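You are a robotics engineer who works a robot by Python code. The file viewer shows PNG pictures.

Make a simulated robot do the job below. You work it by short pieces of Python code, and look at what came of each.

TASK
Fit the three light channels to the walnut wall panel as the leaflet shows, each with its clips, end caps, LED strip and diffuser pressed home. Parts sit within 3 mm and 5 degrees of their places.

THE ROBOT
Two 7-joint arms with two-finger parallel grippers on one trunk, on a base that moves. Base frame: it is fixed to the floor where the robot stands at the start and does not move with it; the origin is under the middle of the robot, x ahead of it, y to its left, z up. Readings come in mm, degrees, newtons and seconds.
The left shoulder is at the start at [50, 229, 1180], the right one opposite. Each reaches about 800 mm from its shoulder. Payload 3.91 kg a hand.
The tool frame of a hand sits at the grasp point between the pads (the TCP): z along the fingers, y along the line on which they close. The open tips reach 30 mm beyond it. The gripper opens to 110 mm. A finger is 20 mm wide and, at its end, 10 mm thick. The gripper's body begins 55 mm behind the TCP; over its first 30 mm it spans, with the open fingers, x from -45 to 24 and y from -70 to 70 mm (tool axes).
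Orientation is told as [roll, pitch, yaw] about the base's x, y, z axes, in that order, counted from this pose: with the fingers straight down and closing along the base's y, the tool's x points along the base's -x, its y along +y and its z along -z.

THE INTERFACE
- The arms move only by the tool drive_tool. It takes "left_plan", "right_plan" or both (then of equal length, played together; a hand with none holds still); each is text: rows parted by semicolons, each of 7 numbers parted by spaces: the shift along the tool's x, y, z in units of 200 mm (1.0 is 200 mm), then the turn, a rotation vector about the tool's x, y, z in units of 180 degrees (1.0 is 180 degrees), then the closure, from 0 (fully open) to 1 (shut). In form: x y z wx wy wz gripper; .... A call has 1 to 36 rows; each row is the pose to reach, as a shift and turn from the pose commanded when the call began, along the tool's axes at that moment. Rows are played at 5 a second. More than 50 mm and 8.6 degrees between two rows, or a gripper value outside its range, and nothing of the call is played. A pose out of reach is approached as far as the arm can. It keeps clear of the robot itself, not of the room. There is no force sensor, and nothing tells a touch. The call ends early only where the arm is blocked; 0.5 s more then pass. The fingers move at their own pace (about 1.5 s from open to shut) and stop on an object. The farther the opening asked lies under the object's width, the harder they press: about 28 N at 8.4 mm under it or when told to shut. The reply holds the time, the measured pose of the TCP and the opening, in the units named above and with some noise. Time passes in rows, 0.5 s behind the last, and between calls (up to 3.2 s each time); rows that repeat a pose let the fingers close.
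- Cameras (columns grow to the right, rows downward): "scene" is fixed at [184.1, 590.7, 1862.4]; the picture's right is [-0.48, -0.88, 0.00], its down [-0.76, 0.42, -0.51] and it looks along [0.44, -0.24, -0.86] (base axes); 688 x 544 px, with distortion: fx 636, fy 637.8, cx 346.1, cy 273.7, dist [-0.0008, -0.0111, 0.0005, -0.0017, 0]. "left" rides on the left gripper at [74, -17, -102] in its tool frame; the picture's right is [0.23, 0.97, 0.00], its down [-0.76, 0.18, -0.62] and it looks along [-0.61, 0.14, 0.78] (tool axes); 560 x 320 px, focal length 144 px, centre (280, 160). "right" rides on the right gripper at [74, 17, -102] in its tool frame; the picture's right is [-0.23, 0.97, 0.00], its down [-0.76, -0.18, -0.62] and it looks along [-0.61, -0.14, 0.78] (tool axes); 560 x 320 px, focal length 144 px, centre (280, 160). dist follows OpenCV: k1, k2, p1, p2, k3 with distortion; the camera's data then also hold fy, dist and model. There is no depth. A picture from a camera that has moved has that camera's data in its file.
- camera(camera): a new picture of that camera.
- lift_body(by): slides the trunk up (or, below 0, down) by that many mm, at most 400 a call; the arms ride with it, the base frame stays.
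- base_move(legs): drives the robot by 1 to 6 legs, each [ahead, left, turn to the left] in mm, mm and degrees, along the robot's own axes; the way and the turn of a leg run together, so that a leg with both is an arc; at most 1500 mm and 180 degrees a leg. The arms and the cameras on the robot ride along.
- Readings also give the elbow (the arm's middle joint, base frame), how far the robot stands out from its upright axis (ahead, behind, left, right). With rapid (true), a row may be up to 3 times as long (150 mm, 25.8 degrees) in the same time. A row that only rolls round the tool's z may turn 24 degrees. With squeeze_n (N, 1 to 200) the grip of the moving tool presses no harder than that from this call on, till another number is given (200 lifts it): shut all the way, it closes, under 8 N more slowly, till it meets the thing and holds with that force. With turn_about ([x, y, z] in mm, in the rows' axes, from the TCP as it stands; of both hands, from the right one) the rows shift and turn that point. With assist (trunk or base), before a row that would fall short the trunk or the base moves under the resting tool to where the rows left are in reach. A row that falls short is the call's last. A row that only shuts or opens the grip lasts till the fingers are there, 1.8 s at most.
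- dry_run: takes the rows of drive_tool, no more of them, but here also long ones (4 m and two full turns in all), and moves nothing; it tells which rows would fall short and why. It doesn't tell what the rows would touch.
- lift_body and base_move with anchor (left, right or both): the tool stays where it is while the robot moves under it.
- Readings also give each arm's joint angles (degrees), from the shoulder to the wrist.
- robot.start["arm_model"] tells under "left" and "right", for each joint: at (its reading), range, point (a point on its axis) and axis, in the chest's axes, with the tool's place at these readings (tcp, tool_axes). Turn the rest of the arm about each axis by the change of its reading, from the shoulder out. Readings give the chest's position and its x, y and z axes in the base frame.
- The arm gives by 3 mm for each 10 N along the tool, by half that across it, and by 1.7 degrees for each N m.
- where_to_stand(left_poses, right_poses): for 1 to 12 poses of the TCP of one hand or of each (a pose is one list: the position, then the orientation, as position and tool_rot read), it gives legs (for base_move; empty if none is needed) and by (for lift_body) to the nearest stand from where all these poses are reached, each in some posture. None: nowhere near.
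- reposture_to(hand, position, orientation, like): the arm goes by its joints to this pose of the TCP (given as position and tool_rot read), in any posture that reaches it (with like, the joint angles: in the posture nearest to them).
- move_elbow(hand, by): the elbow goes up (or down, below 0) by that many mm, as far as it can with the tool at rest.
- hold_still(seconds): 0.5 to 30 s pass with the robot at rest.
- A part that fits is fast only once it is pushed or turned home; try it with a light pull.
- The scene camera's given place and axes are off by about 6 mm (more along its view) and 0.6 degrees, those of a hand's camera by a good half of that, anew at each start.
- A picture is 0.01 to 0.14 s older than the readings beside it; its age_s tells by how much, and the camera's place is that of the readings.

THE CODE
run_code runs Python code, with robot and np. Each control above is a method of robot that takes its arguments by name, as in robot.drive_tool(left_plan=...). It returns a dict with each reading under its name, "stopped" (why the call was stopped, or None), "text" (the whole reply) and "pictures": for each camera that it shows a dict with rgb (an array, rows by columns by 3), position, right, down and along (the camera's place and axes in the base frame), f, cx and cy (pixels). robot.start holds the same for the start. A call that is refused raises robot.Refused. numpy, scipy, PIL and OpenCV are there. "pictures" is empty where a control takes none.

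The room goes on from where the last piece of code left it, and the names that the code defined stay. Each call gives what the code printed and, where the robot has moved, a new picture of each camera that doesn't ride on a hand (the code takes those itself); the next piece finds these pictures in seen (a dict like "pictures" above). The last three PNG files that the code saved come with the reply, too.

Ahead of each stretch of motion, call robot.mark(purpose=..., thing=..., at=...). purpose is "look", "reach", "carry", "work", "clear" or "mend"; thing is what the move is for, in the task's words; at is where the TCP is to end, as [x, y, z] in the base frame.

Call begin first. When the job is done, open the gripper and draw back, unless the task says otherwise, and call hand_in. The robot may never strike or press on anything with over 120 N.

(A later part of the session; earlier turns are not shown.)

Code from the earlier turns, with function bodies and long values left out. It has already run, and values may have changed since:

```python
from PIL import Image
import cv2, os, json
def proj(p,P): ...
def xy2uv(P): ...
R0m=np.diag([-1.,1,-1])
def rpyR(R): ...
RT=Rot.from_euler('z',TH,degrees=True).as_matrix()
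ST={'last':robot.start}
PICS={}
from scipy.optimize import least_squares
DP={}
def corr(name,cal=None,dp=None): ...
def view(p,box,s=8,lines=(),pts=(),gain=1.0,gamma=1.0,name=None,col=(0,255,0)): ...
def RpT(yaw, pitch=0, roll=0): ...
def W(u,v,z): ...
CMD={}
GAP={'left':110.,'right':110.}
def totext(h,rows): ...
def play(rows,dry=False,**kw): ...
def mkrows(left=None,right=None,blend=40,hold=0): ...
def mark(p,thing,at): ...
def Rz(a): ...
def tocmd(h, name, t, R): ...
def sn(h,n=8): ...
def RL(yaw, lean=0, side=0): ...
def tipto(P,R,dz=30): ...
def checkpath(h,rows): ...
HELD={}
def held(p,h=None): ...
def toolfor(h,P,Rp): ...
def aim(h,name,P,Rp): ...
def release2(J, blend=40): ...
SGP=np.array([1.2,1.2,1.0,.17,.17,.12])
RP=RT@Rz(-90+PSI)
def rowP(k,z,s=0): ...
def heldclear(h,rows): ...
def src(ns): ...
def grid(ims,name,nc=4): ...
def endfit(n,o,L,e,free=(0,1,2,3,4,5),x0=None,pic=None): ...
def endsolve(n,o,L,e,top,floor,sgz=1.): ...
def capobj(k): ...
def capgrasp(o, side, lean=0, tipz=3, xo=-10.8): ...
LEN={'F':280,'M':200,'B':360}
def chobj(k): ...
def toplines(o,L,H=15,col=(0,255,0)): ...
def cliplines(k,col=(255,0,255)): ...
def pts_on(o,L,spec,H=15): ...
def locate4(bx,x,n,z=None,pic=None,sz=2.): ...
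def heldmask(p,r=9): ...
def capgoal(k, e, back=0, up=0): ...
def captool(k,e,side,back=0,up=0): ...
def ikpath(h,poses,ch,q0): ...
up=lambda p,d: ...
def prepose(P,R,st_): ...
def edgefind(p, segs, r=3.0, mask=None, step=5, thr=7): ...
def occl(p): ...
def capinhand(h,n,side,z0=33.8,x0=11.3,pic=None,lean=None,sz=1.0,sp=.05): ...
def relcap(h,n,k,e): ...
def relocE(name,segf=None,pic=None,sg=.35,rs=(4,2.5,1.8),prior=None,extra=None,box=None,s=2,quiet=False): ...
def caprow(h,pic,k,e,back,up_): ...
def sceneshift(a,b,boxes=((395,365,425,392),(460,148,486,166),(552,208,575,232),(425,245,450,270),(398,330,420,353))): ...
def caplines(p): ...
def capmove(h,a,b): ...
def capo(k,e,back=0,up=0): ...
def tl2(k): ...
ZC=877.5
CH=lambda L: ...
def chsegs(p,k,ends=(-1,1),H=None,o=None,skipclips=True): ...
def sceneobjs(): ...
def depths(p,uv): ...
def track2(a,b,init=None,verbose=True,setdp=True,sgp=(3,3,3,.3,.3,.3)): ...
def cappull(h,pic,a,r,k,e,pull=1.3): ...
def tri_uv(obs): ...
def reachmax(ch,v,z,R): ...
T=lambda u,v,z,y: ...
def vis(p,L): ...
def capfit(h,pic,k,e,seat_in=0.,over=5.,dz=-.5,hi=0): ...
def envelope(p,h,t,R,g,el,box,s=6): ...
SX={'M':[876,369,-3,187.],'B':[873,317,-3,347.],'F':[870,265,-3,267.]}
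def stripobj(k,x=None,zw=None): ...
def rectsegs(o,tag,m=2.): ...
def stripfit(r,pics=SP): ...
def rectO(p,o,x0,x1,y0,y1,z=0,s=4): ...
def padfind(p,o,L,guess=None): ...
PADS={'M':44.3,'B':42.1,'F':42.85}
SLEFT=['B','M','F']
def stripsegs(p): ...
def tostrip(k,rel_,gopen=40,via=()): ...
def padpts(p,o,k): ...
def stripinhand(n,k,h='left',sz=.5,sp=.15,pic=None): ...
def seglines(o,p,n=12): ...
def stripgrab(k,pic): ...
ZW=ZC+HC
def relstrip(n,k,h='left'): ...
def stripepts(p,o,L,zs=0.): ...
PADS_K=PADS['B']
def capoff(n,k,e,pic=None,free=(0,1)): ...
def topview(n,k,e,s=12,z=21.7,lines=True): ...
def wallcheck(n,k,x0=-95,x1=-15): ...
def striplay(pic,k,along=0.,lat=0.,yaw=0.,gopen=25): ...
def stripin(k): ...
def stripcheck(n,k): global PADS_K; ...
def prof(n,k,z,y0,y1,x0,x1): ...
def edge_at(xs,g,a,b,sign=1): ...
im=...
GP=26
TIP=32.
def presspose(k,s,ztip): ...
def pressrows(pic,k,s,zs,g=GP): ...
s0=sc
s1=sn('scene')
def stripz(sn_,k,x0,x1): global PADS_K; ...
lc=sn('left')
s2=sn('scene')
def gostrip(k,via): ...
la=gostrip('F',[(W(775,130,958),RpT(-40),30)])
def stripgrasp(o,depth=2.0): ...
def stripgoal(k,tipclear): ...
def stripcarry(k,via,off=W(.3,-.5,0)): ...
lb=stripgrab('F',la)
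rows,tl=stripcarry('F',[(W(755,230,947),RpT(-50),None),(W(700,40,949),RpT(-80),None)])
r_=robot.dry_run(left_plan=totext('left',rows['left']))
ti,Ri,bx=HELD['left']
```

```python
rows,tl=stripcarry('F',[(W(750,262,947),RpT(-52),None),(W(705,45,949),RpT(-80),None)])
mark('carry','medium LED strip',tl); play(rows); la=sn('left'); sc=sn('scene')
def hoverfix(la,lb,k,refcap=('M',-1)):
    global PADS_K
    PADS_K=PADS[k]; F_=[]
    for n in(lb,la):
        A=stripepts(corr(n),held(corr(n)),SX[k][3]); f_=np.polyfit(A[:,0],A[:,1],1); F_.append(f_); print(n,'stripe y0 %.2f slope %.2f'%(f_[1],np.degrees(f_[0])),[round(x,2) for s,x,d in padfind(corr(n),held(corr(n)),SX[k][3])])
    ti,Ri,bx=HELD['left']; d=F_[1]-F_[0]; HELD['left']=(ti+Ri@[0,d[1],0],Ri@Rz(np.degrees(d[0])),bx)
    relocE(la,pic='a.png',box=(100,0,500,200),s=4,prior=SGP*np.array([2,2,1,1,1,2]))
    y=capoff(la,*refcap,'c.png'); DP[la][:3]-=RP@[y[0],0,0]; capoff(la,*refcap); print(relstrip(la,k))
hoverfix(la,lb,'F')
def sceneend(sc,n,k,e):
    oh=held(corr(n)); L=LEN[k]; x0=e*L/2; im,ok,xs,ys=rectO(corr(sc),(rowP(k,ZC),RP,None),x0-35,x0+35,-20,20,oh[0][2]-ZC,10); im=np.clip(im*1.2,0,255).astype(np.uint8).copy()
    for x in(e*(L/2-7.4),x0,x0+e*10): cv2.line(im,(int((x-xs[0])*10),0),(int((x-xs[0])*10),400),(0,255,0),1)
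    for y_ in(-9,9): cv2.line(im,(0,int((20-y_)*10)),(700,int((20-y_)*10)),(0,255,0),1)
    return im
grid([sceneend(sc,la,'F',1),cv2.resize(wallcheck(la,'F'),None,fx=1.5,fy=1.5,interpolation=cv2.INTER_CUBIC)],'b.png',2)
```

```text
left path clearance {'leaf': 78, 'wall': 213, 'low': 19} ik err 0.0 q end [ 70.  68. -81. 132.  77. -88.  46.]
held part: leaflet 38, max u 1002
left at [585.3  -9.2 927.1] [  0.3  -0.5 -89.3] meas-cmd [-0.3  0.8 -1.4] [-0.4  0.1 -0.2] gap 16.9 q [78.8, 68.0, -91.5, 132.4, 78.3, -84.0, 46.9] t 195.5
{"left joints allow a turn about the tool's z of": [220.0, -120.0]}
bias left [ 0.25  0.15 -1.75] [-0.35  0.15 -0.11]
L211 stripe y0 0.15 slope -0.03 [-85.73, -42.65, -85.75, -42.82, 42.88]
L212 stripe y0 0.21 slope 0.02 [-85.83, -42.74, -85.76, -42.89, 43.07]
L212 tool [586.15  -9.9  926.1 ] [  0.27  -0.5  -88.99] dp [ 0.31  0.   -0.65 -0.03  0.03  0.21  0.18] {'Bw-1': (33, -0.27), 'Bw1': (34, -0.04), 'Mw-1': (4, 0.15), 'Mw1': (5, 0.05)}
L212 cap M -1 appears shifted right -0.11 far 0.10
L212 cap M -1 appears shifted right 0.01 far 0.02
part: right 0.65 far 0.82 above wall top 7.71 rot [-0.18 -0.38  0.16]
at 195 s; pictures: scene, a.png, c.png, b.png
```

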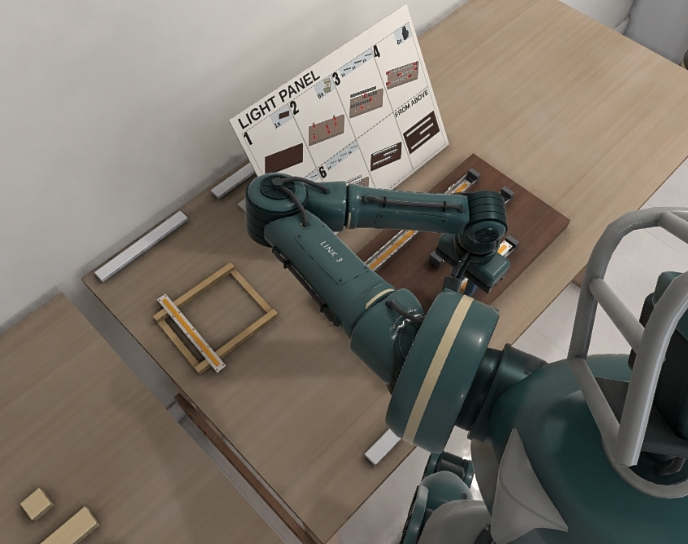

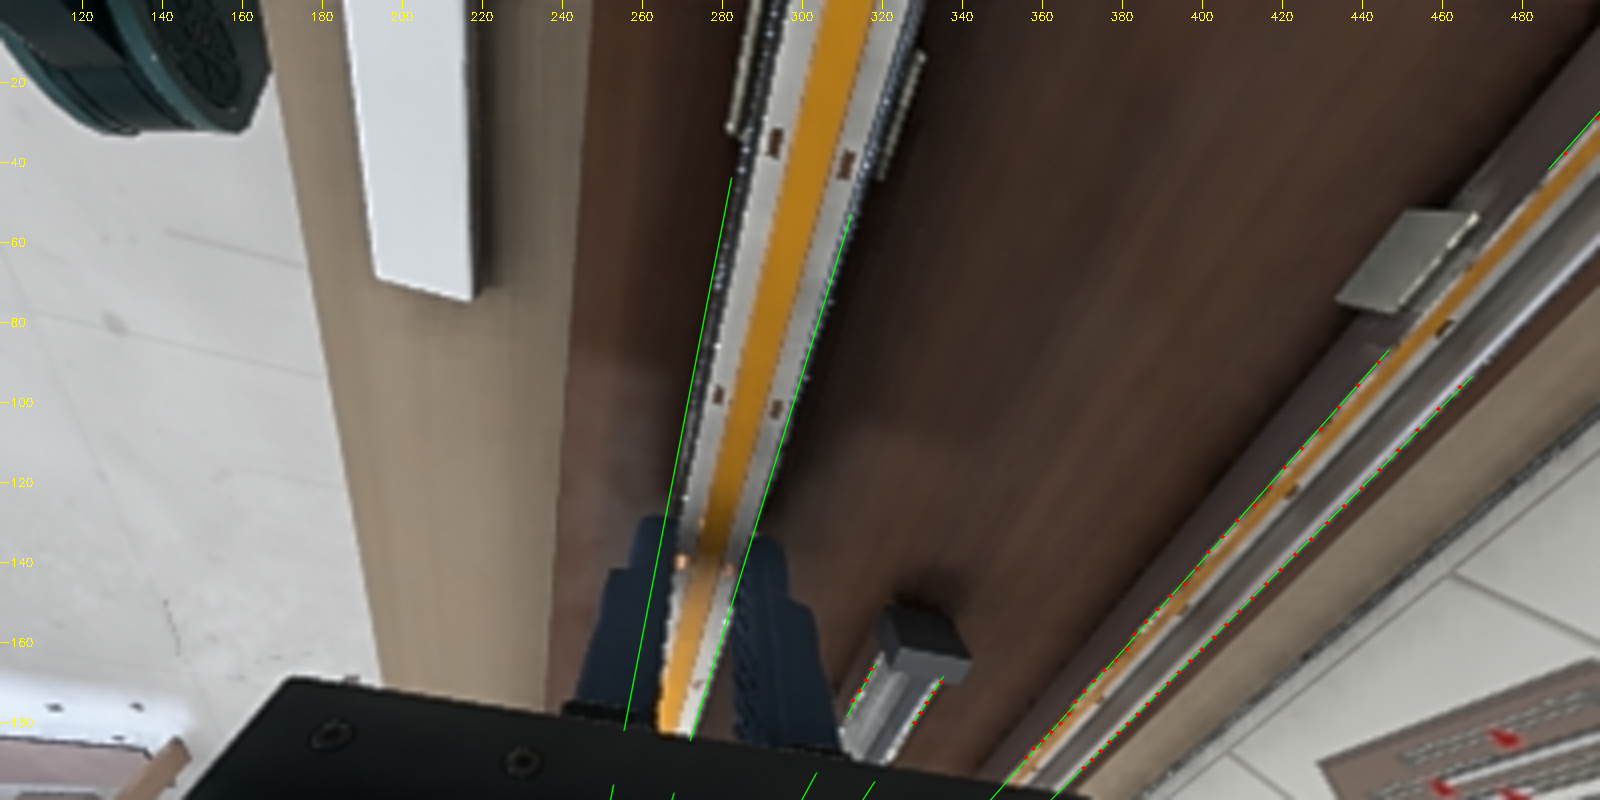

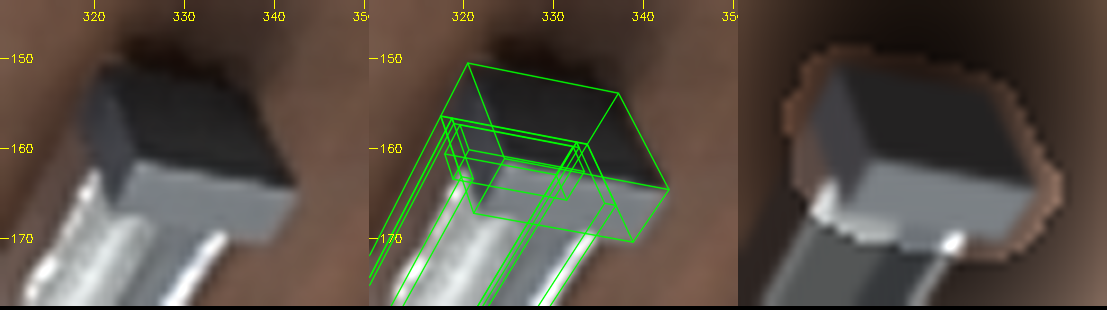

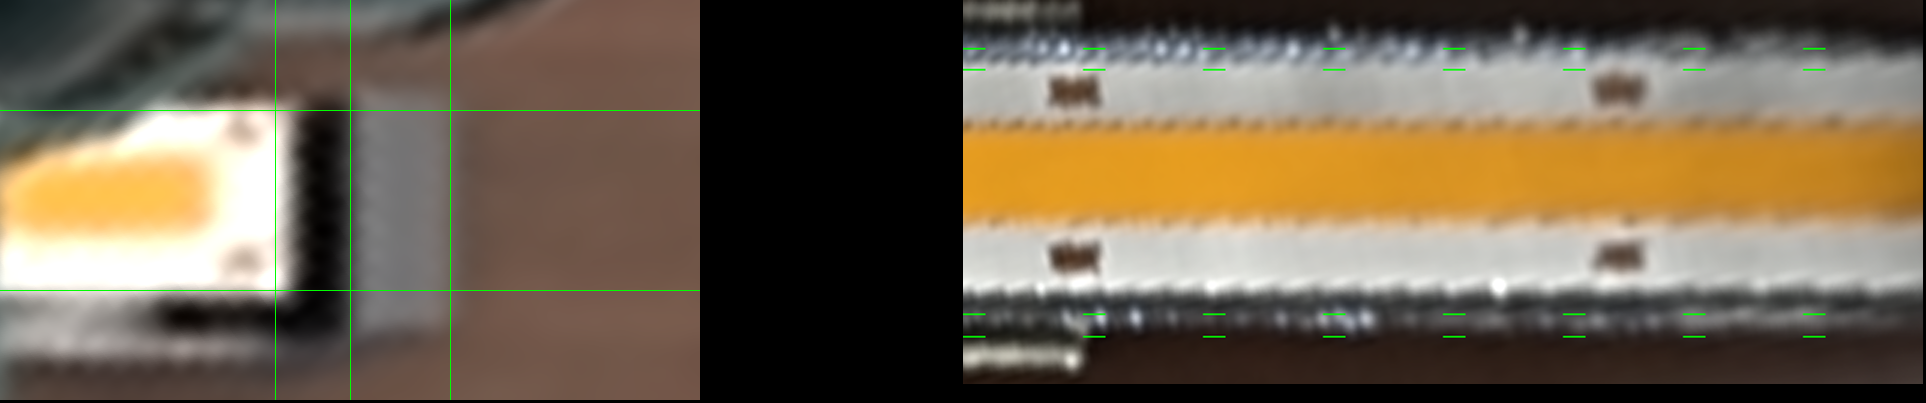

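```python
ts,Rs=striplay(la,'F',along=0,lat=.75,yaw=-.07,gopen=GP)
lb=sn('left'); s0=sn('scene'); HELD['left']=None; DP[lb]=DP[la].copy()
relocE(lb,prior=SGP*np.array([2,2,1,1,1,2])); y=capoff(lb,'M',-1); DP[lb][:3]-=RP@[y[0],0,0]; stripcheck(lb,'F')
grid([view(corr(lb),(200,0,370,200),4,gain=1.2),view(corr(s0),(480,225,530,275),14,gain=1.2)],'a.png',2)
```

```text
left at [584.7 -10.2 925. ] [  0.3   0.2 -89.2] meas-cmd [-0.7 -0.6 -1.1] [-0.1  0.3  0.1] gap 26.2 q [78.6, 67.7, -91.5, 132.1, 78.7, -84.4, 46.8] t 196.5
{"left joints allow a turn about the tool's z of": [220.0, -120.0]}
bias left [-1.17  0.15 -1.38] [-0.06  0.31  0.14]
L214 tool [584.97  -9.43 925.63] [  0.3    0.12 -88.9 ] dp [ 0.71  0.    0.9  -0.08  0.01  0.29  0.18] {'Bw-1': (32, -0.05), 'Bw1': (33, 0.03), 'Fw-1': (13, -0.01), 'Fw1': (21, 0.07), 'Mw-1': (1, 0.45), 'Mw1': (5, -0.14)}
L214 cap M -1 appears shifted right 0.52 far -0.34
L214 stripe n 37 x -105..71 y0 0.52 slope -0.26 width 8.01 pads [ 0.34  1.05  4.9   0.67  0.69 -0.58  1.55]
at 197 s; pictures: scene, a.png
```

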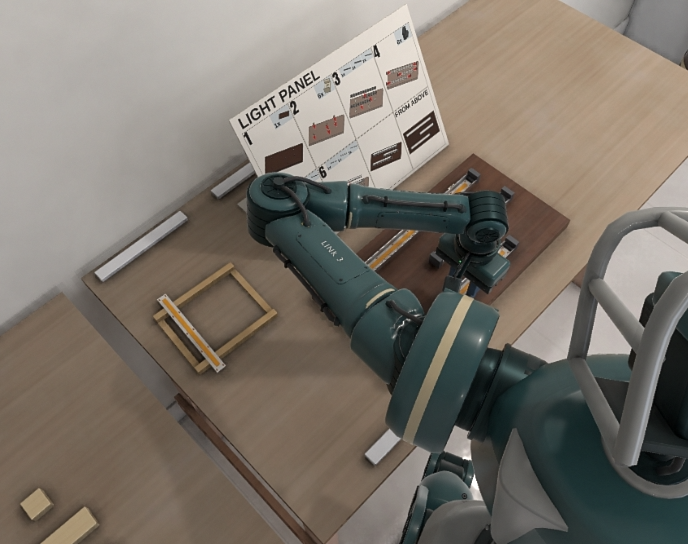

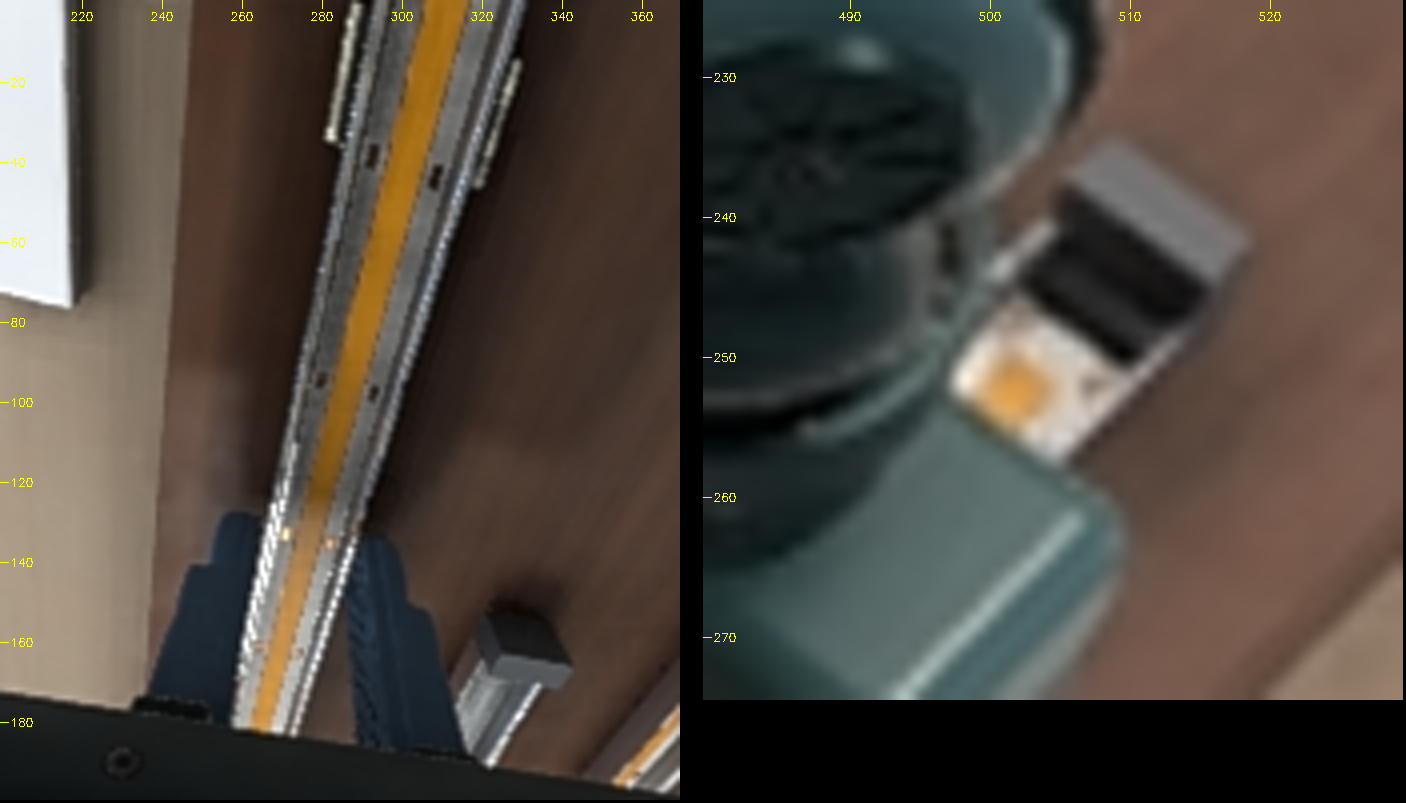

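```python
def strippress(pic,k,side=1):
    nm={'B':'long','M':'short','F':'medium'}[k]+' LED strip'; mark('work',nm,presspose(k,0,882.5)[0])
    R_=pressrows(pic,k,0,(ZW+4,ZW+2,887,882,876,871)); t0_,R0_=CMD['left']
    play({'left':[(t0_*.6+R_[0][0]*.4+[0,0,2],R_[0][1],GP)]+R_})
    a=sn('left'); DP[a]=DP[pic].copy(); track2(pic,a); t,R=corr(a)['tool']; z=(t+R@[0,-18,TIP])[2]; print('tip z %.2f force ~%.0f'%(z,(z-871)/.3)); stripcheck(a,k); s1=sn('scene')
    mark('clear',nm,presspose(k,0,905)[0]); play({'left':pressrows(pic,k,0,(882,893,905))})
    b=sn('left'); DP[b]=DP[pic].copy(); track2(pic,b); stripcheck(b,k); return a,b,s1,sn('scene')
lc,ld,s1,s2=strippress(lb,'F')
for n in(s0,s1,s2): print(n,[stripz(n,'F',*x) for x in[(112,122)]])
grid([view(corr(n),(485,230,525,265),14,gain=1.2) for n in(s0,s1,s2)]+[view(corr(n),(230,0,340,190),3,gain=1.3) for n in(lb,lc,ld)],'a.png',3)
```

```text
left at [602.5  -9.8 915.6] [  0.1  -0.1 -89.8] meas-cmd [-1.3  0.4 12.1] [-0.2  0.2  0. ] gap 25.3 q [76.7, 70.0, -91.7, 129.6, 77.4, -82.0, 41.7] t 198.2
{"left joints allow a turn about the tool's z of": [210.0, -130.0]}
bias left [-0.58  0.16 11.71] [-0.26  0.24  0.08]
 track L214 -> L216 n 113 med 0.14 moved [ 18.37  -0.15 -11.91] cmd [ 18.37  -0.61 -22.63] rot [-0.37  0.1  -0.62]
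tip z 881.65 force ~36
L216 stripe n 17 x -97..-17 y0 0.45 slope -0.32 width 8.12 pads [-0.23 -0.47  0.04 -0.1 ]
left at [603.2  -8.1 938.5] [  0.3   0.1 -89.7] meas-cmd [-0.6  2.   1. ] [-0.   0.   0.1] gap 25.9 q [79.2, 70.6, -89.2, 131.0, 81.0, -85.6, 42.1] t 199.2
{"left joints allow a turn about the tool's z of": [210.0, -130.0]}
bias left [-0.45  1.27  0.38] [0.   0.03 0.16]
 track L214 -> L218 n 120 med 0.11 moved [18.47 -0.38 11.35] cmd [18.37 -0.61 11.37] rot [-0.03 -0.09 -0.51]
L218 stripe n 21 x -101..-5 y0 0.56 slope -0.16 width 7.89 pads [ 0.09 -0.    0.14  0.15]
S215 [-0.5]
S217 [-0.91]
S219 [-4.5]
at 199 s; pictures: scene, a.png
```

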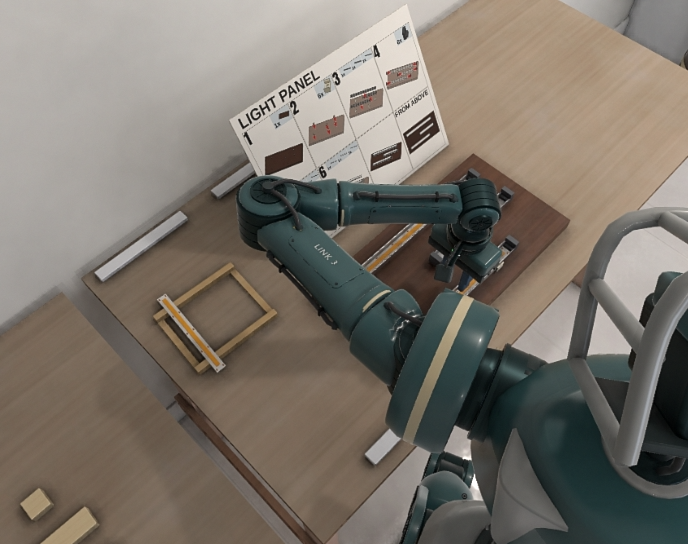

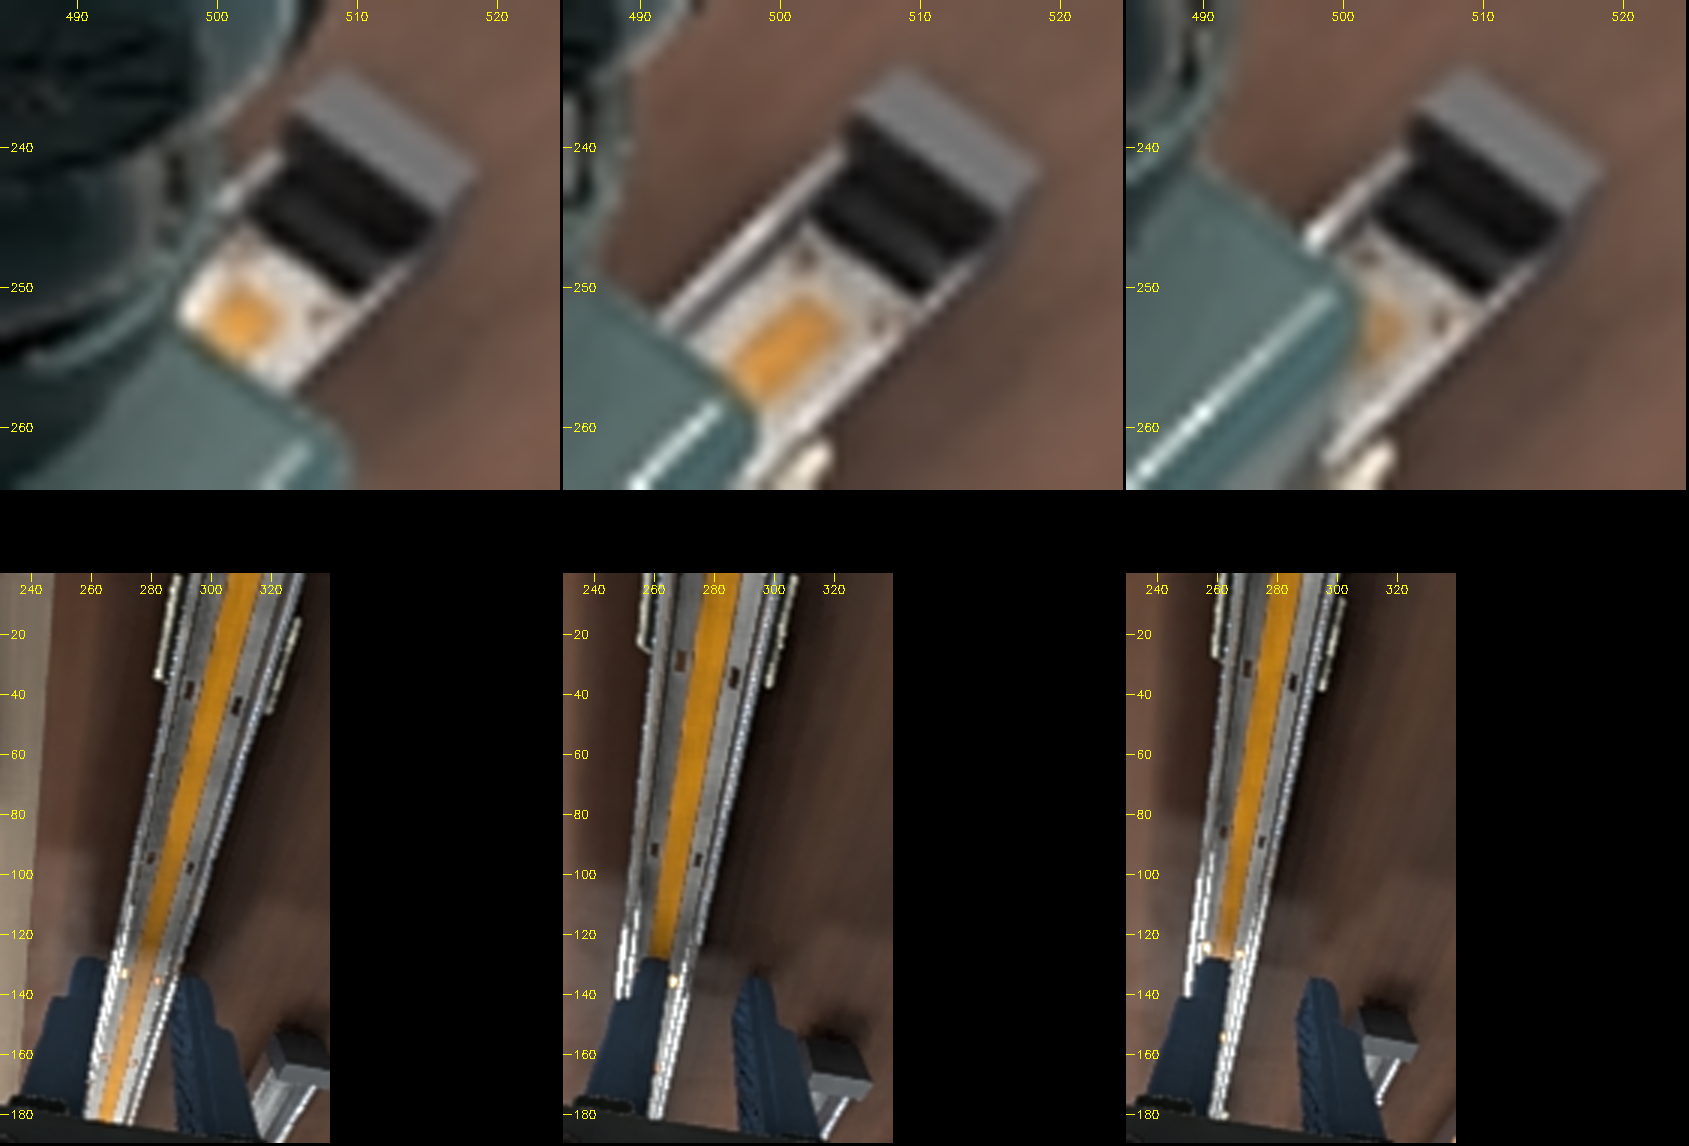

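```python
def gostrip(k,via,first=W(12,4,14)):
    Ps,Rs=stripgrasp(stripobj(k)); t0_=CMD['left'][0]
    rows=mkrows(left=[(t0_+first,None,None,30)]+via+[(Ps+W(-14,-24,58),Rs,30),(Ps+W(1.5,0,25),Rs,30,22)],blend=40); w=checkpath('left',rows['left']); print(len(rows['left']))
    assert w['leaf']>30
    mark('reach',{'B':'long','M':'short','F':'medium'}[k]+' LED strip',Ps+[0,0,24]); play(rows)
    a=sn('left'); relocE(a,stripsegs,pic='a.png',box=(100,0,480,200),s=4,rs=(5,2.5,1.8),prior=SGP*np.array([2,2,.8,1,1,2]))
    print([(s,round(x,2)) for s,x,d in padfind(corr(a),stripobj(k),SX[k][3])]); return a
la=gostrip('M',[(W(725,90,958),RpT(-62),30)]); sc=sn('scene')
print([stripz(sc,'F',*x) for x in[(112,122),(40,100)]],[stripz(sc,'B',*x) for x in[(-110,-70),(110,160)]])
```

```text
left path clearance {'leaf': 97, 'wall': 206, 'low': 37} ik err 0.0 q end [  64.  133. -101.  100.  104.  -58.   29.]
15
left at [873.3 373.6 912.9] [-0.1  0.3 -3.7] meas-cmd [-1.3  2.1 -1.2] [-0.1  0.3 -0.2] gap 30.2 q [84.4, 135.7, -103.3, 99.7, 91.4, -72.5, 30.5] t 202.6
{"left joints allow a turn about the tool's z of": [200.0, -140.0]}
bias left [-1.2  1.6 -1.8] [-0.11  0.26 -0.2 ]
L220 tool [872.06 372.14 912.36] [-0.13  0.26 -3.64] dp [-1.4  -0.97  0.09 -0.    0.01  0.04  0.24] {'Me-1': (4, -0.02), 'Mw-1': (17, -0.02), 'Mw1': (34, -0.03)}
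[(-1, -88.59), (-1, -43.91), (-1, 0.77), (-1, 45.39), (1, -88.62), (1, -43.95), (1, 0.65), (1, 45.58)]
[-0.84, -0.53] [0.85, -0.23]
at 203 s; pictures: scene, a.png
```

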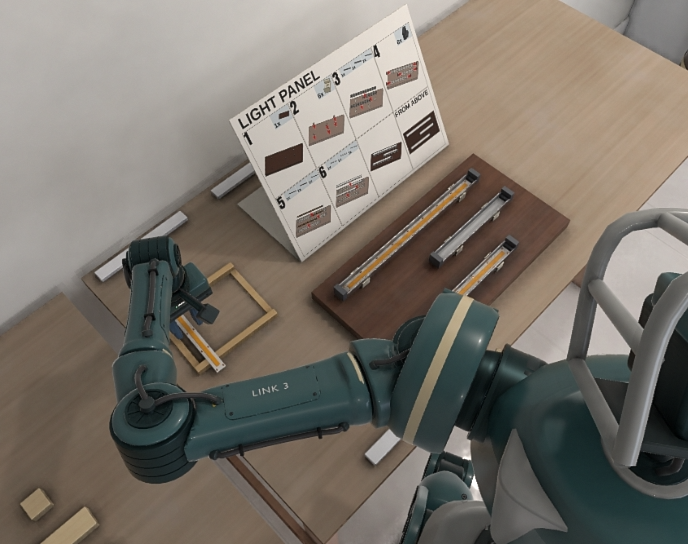

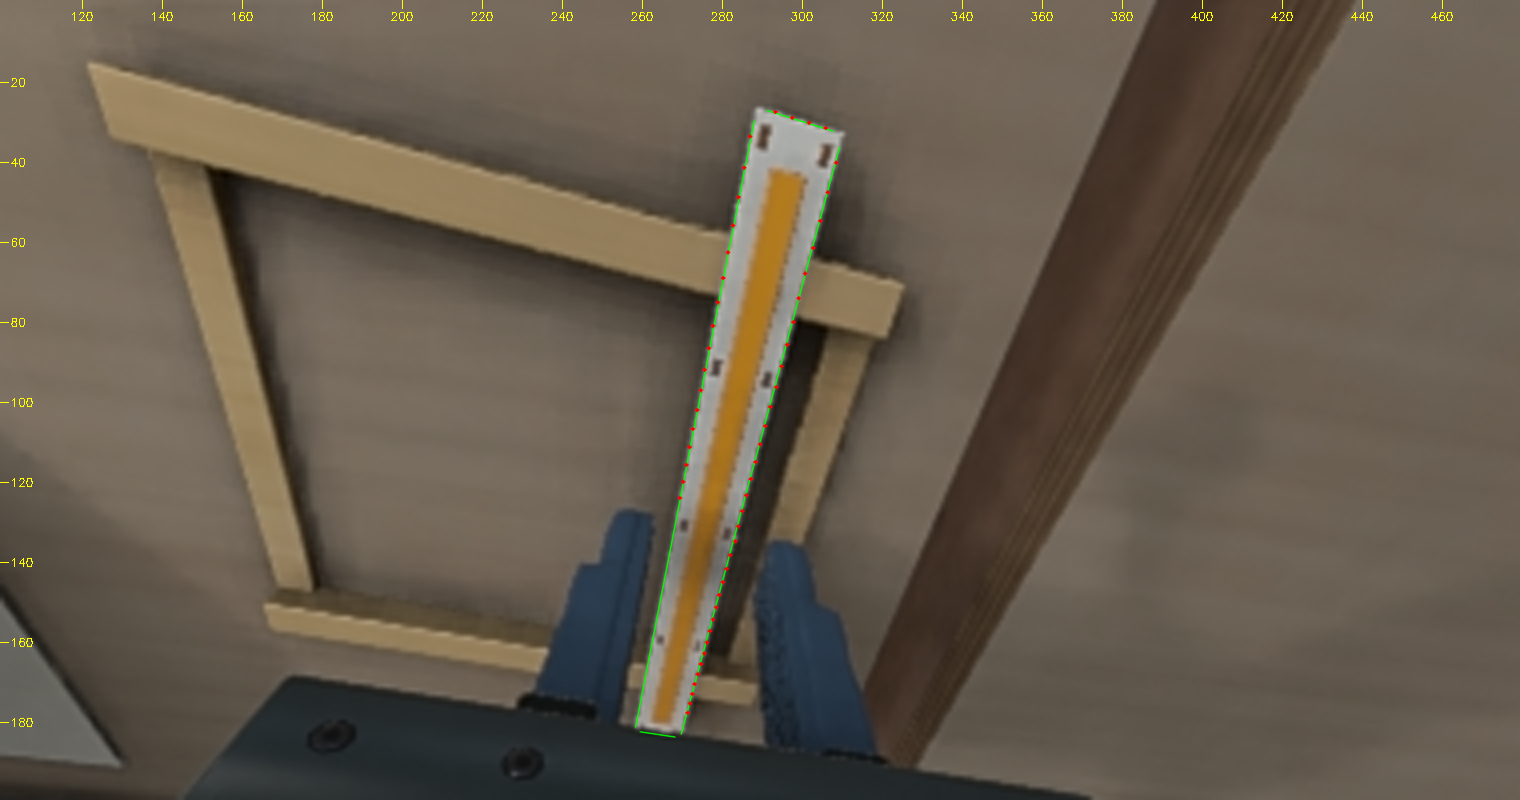

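```python
pp=padpts(corr(la),stripobj('M'),'M'); o=stripobj('M')
E=edgefind(corr(la),rectsegs(o,'M'),1.8,occl(corr(la))); P=np.array([e[0] for e in E]); N=np.array([e[1] for e in E]); Q=np.array([e[2] for e in E]); Pp=np.array([o[0]+o[1]@a for a,b in pp]); Qp=np.array([b for a,b in pp])
s=least_squares(lambda d:np.r_[(((proj(corr(la,None,d),P)-Q)*N).sum(1)-.22)/.5,(proj(corr(la,None,d),Pp)-Qp)[:,1]/.15,d/(SGP*np.array([2,2,2,1,1,2]))],DP[la]); DP[la]=s.x; print(xy2uv(s.x[:3]).round(2),xy2uv(s.x[3:]).round(2))
def stripgrab(k,pic):
    Ps,Rs=stripgrasp(stripobj(k)); ts,Rc=tocmd('left',pic,Ps,Rs); mark('reach',{'B':'long','M':'short','F':'medium'}[k]+' LED strip',Ps)
    rows=mkrows(left=[(ts+[0,0,12],Rc,30,14),(ts,Rc,30,10)],blend=5); rows['left']+=[(ts,Rc,9)]; play(rows)
    b=sn('left'); DP[b]=DP[pic].copy(); SLEFT.remove(k); o=stripobj(k)
    t,R=corr(b)['tool']; HELD['left']=(R.T@(o[0]-t),R.T@o[1],o[2]); print('pre',HELD['left'][0].round(2)); stripinhand(b,k,pic='c.png',sz=1.2); return b
lb=stripgrab('M',la)
rows,tl=stripcarry('M',[(W(765,230,947),RpT(-48),None),(W(705,30,949),RpT(-80),None)])
assert abs(HELD['left'][0][2]-27)<2.5 and 16<ST['last']['left_finger_gap']<18
mark('carry','short LED strip',tl); play(rows); la=sn('left'); sc=sn('scene')
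hoverfix(la,lb,'M')
grid([sceneend(sc,la,'M',1),sceneend(sc,la,'M',-1),cv2.resize(wallcheck(la,'M',-112,-15),None,fx=1.2,fy=1.2,interpolation=cv2.INTER_CUBIC)],'b.png',2)
```

```text
[-1.44 -0.84 -1.18] [0.01 0.05 0.05]
left at [875.5 371.7 891.2] [ 0.3 -0.2 -3.3] meas-cmd [-0.3  0.9 -0.9] [0.2 0.1 0. ] gap 16.9 q [85.3, 134.2, -107.1, 98.6, 89.9, -69.2, 31.7] t 203.9
{"left joints allow a turn about the tool's z of": [200.0, -140.0]}
bias left [ 0.35  0.5  -1.34] [0.15 0.1  0.03]
pre [ 1.68  0.87 27.66]
strip in hand [ 0.91 -0.18 28.64] rot [0.34 0.1  0.16] chg [-0.78 -1.05  0.98  0.06 -0.04 -0.07] n 51 5 med 0.21
left path clearance {'leaf': 106, 'wall': 206, 'low': 21} ik err 0.0 q end [ 71.  54. -76.  99.  79. -91.  25.]
held part: leaflet 53, max u 968
left at [ 661.  -136.8  929.1] [  0.3   0.  -89.4] meas-cmd [-0.8 -1.5  0.6] [ 0.1  0.  -0.2] gap 16.9 q [82.4, 55.0, -90.6, 98.8, 84.3, -84.0, 25.7] t 208.4
{"left joints allow a turn about the tool's z of": [190.0, -140.0]}
bias left [-0.33 -0.87  0.13] [ 0.04  0.06 -0.15]
L222 stripe y0 0.16 slope -0.03 [-88.65, -44.29, -88.68, -44.27, 44.44]
L223 stripe y0 0.16 slope -0.06 [-88.66, -44.32, -88.68, -44.25, 44.22]
L223 tool [ 662.07 -136.11  929.08] [  0.28  -0.1  -89.12] dp [ 0.51  0.    0.45 -0.03 -0.    0.27  0.19] {'Bw-1': (29, -0.02), 'Bw1': (31, -0.06), 'Fw-1': (12, -0.07), 'Fw1': (13, 0.01)}
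L223 cap M -1 appears shifted right 1.14 far 0.68
L223 cap M -1 appears shifted right -0.05 far 1.30
part: right 0.23 far 0.44 above wall top 8.94 rot [-0.06  0.    0.09]
at 208 s; pictures: scene, a.png, c.png, b.png
```

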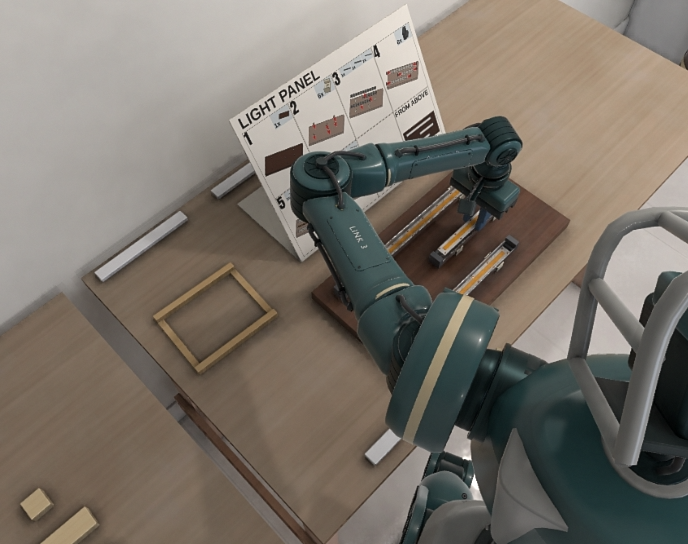

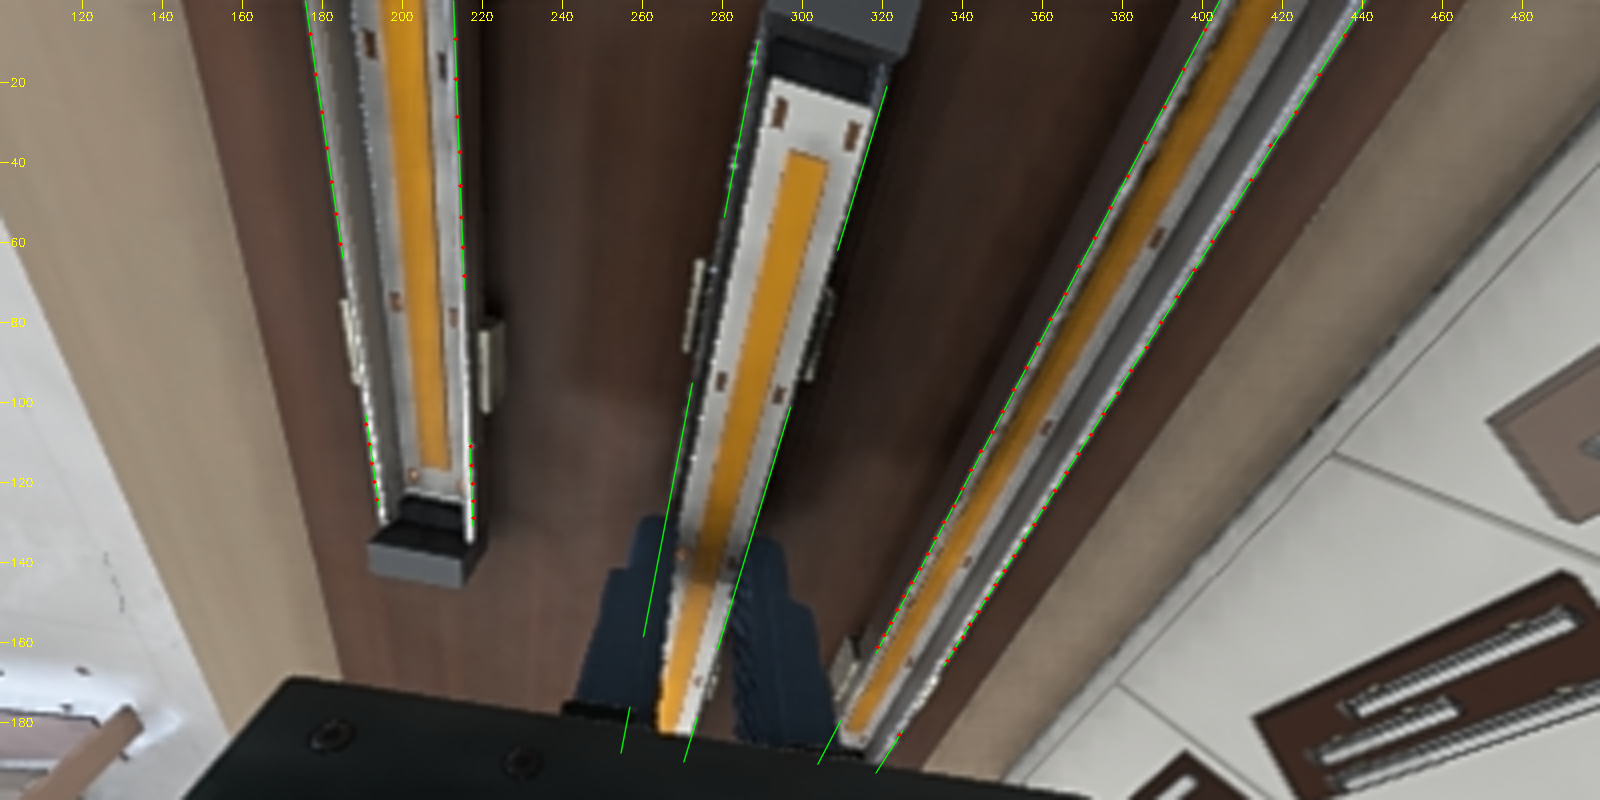

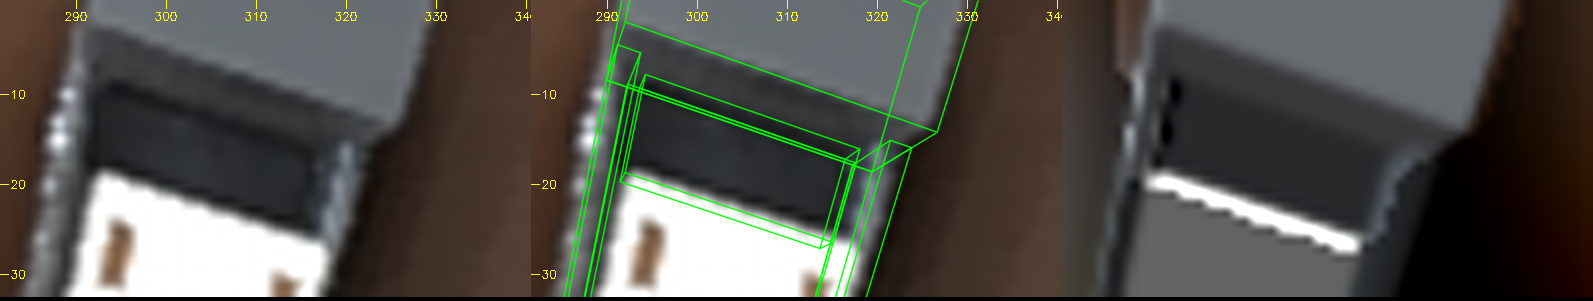

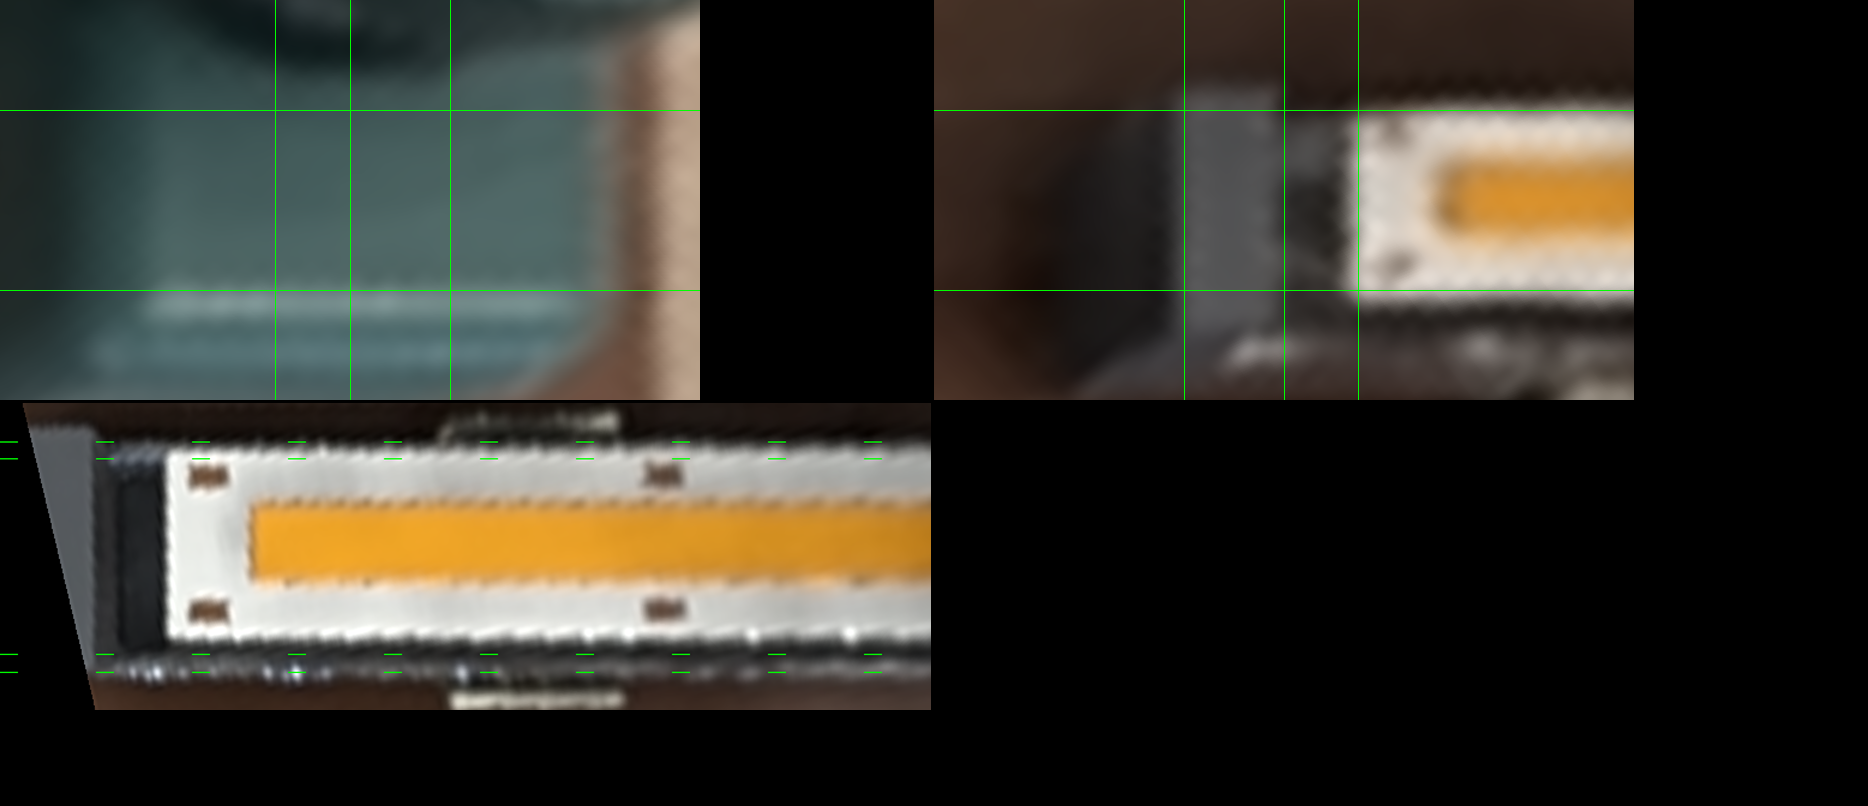

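```python
import inspect
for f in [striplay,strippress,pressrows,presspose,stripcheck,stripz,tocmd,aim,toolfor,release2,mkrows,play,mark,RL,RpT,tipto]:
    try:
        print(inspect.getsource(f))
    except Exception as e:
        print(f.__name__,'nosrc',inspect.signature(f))
print(CMD,GAP,GP)
```

```text
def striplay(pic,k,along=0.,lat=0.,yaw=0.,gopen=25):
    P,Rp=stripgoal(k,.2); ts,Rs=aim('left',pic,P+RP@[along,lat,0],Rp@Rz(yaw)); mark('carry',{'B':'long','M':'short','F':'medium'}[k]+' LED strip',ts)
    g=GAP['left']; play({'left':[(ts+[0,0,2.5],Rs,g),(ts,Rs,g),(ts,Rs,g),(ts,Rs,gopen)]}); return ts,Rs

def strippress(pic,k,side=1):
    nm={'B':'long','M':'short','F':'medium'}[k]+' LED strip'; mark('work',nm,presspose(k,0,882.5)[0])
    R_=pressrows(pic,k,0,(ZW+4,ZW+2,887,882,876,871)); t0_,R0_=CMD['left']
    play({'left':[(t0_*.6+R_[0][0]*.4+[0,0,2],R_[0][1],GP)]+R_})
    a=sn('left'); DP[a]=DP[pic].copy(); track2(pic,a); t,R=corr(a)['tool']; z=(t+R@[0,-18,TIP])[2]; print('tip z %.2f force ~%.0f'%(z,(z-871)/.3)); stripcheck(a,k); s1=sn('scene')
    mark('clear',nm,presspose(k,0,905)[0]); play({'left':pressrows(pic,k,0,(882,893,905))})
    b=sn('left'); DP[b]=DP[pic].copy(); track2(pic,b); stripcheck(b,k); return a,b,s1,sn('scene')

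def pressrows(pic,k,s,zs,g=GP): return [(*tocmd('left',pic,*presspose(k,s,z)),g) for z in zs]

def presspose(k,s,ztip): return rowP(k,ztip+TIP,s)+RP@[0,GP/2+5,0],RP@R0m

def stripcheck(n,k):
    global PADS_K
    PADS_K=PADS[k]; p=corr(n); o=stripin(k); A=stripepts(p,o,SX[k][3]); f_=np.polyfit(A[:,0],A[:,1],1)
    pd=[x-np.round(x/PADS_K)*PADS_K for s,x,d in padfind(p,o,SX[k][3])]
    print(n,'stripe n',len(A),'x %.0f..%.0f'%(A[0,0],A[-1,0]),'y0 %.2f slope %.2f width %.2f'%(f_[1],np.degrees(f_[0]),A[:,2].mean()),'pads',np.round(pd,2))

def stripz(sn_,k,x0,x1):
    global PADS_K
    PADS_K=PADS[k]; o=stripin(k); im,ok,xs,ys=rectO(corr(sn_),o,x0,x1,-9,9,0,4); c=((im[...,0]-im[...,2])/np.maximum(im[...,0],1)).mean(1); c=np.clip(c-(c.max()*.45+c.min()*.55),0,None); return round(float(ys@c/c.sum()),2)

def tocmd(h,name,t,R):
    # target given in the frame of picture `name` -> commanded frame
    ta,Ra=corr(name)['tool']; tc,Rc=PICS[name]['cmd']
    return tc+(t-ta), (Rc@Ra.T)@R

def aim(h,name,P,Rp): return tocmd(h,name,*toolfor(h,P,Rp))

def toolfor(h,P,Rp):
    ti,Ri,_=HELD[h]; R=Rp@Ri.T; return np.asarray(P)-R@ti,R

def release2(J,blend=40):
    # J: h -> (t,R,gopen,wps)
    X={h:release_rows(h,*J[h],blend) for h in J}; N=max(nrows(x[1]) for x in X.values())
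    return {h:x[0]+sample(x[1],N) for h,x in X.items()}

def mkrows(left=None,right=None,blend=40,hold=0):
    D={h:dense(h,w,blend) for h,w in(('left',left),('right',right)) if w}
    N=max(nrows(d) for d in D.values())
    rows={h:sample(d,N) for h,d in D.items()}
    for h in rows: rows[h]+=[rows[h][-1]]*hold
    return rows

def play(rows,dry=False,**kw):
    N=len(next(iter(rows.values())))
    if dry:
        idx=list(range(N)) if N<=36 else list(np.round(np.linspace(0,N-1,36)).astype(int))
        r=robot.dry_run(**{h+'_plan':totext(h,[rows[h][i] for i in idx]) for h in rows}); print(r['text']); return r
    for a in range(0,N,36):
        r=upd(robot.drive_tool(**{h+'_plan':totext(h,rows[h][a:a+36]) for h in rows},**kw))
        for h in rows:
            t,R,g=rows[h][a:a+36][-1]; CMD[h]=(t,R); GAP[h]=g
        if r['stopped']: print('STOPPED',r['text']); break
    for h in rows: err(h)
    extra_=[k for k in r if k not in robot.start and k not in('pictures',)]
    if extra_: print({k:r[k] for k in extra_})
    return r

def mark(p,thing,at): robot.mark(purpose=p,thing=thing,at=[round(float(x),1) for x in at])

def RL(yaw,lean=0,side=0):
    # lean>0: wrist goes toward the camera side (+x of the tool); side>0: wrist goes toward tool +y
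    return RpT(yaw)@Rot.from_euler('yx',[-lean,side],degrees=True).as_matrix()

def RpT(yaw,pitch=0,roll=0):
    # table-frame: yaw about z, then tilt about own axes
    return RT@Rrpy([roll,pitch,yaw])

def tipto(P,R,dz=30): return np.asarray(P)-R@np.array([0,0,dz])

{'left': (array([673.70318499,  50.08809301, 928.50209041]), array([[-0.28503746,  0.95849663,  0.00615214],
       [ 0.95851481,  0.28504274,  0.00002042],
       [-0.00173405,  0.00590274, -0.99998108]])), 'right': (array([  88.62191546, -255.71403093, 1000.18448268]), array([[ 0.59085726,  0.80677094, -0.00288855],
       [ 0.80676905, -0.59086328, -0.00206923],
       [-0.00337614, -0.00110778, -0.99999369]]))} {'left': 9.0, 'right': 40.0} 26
at 208 s; pictures: none, as the robot has not moved
```

```python
ts,Rs=striplay(la,'M',along=0,lat=-0.2,yaw=0,gopen=GP)
lb=sn('left'); s0=sn('scene'); HELD['left']=None; DP[lb]=DP[la].copy(); relocE(lb,prior=SGP*np.array([2,2,1,1,1,2])); stripcheck(lb,'M')
print(stripz(s0,'M',-85,-40))
grid([view(lb) if False else Image.fromarray(PICS[lb]['rgb']).resize((1120,640),Image.BICUBIC)],'a.png',1) if False else None
im=Image.fromarray(PICS[lb]['rgb']).resize((1680,960),Image.BICUBIC); im.save('a.png')
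```

```text
left at [ 661.1 -134.4  923.4] [  0.3   0.  -89.4] meas-cmd [-0.1  0.6  0.3] [ 0.1  0.1 -0.1] gap 25.7 q [81.7, 54.9, -90.8, 98.7, 83.8, -83.3, 25.8] t 209.7
{"left joints allow a turn about the tool's z of": [190.0, -140.0]}
bias left [ 0.23  0.2  -0.69] [ 0.13  0.07 -0.01]
L225 tool [ 661.71 -134.82  922.66] [  0.14  -0.03 -89.12] dp [ 0.26  0.    0.23 -0.06  0.18  0.22  0.21] {'Bw-1': (29, -0.13), 'Bw1': (30, -0.04), 'Fw-1': (12, -0.14), 'Fw1': (13, 0.05), 'Mw-1': (10, 0.22), 'Mw1': (13, 0.04)}
L225 stripe n 33 x -81..71 y0 0.44 slope 0.24 width 8.01 pads [ 0.26 -9.48  0.77  0.28  0.74  0.62  1.86]
0.13
Traceback (most recent call last):
  File "code184", line 5, in <module>
    im=Image.fromarray(PICS[lb]['rgb']).resize((1680,960),Image.BICUBIC); im.save('a.png')
       ~~~~~~~~~~~~~~~^^^^^^^^^^^^^^^^^
TypeError: Cannot handle this data type: (1, 1, 3), <f4
at 210 s; pictures: scene
```

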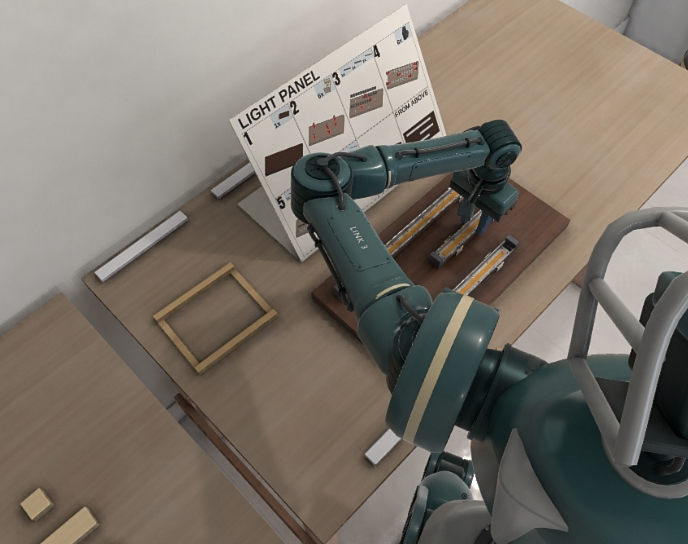

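```python
def big(n,s=3,name='a.png'):
    a=np.clip(PICS[n]['rgb'],0,255).astype(np.uint8); Image.fromarray(a).resize((a.shape[1]*s,a.shape[0]*s),Image.BICUBIC).save(name)
big(lb)
```

```text
at 210 s; pictures: a.png
```

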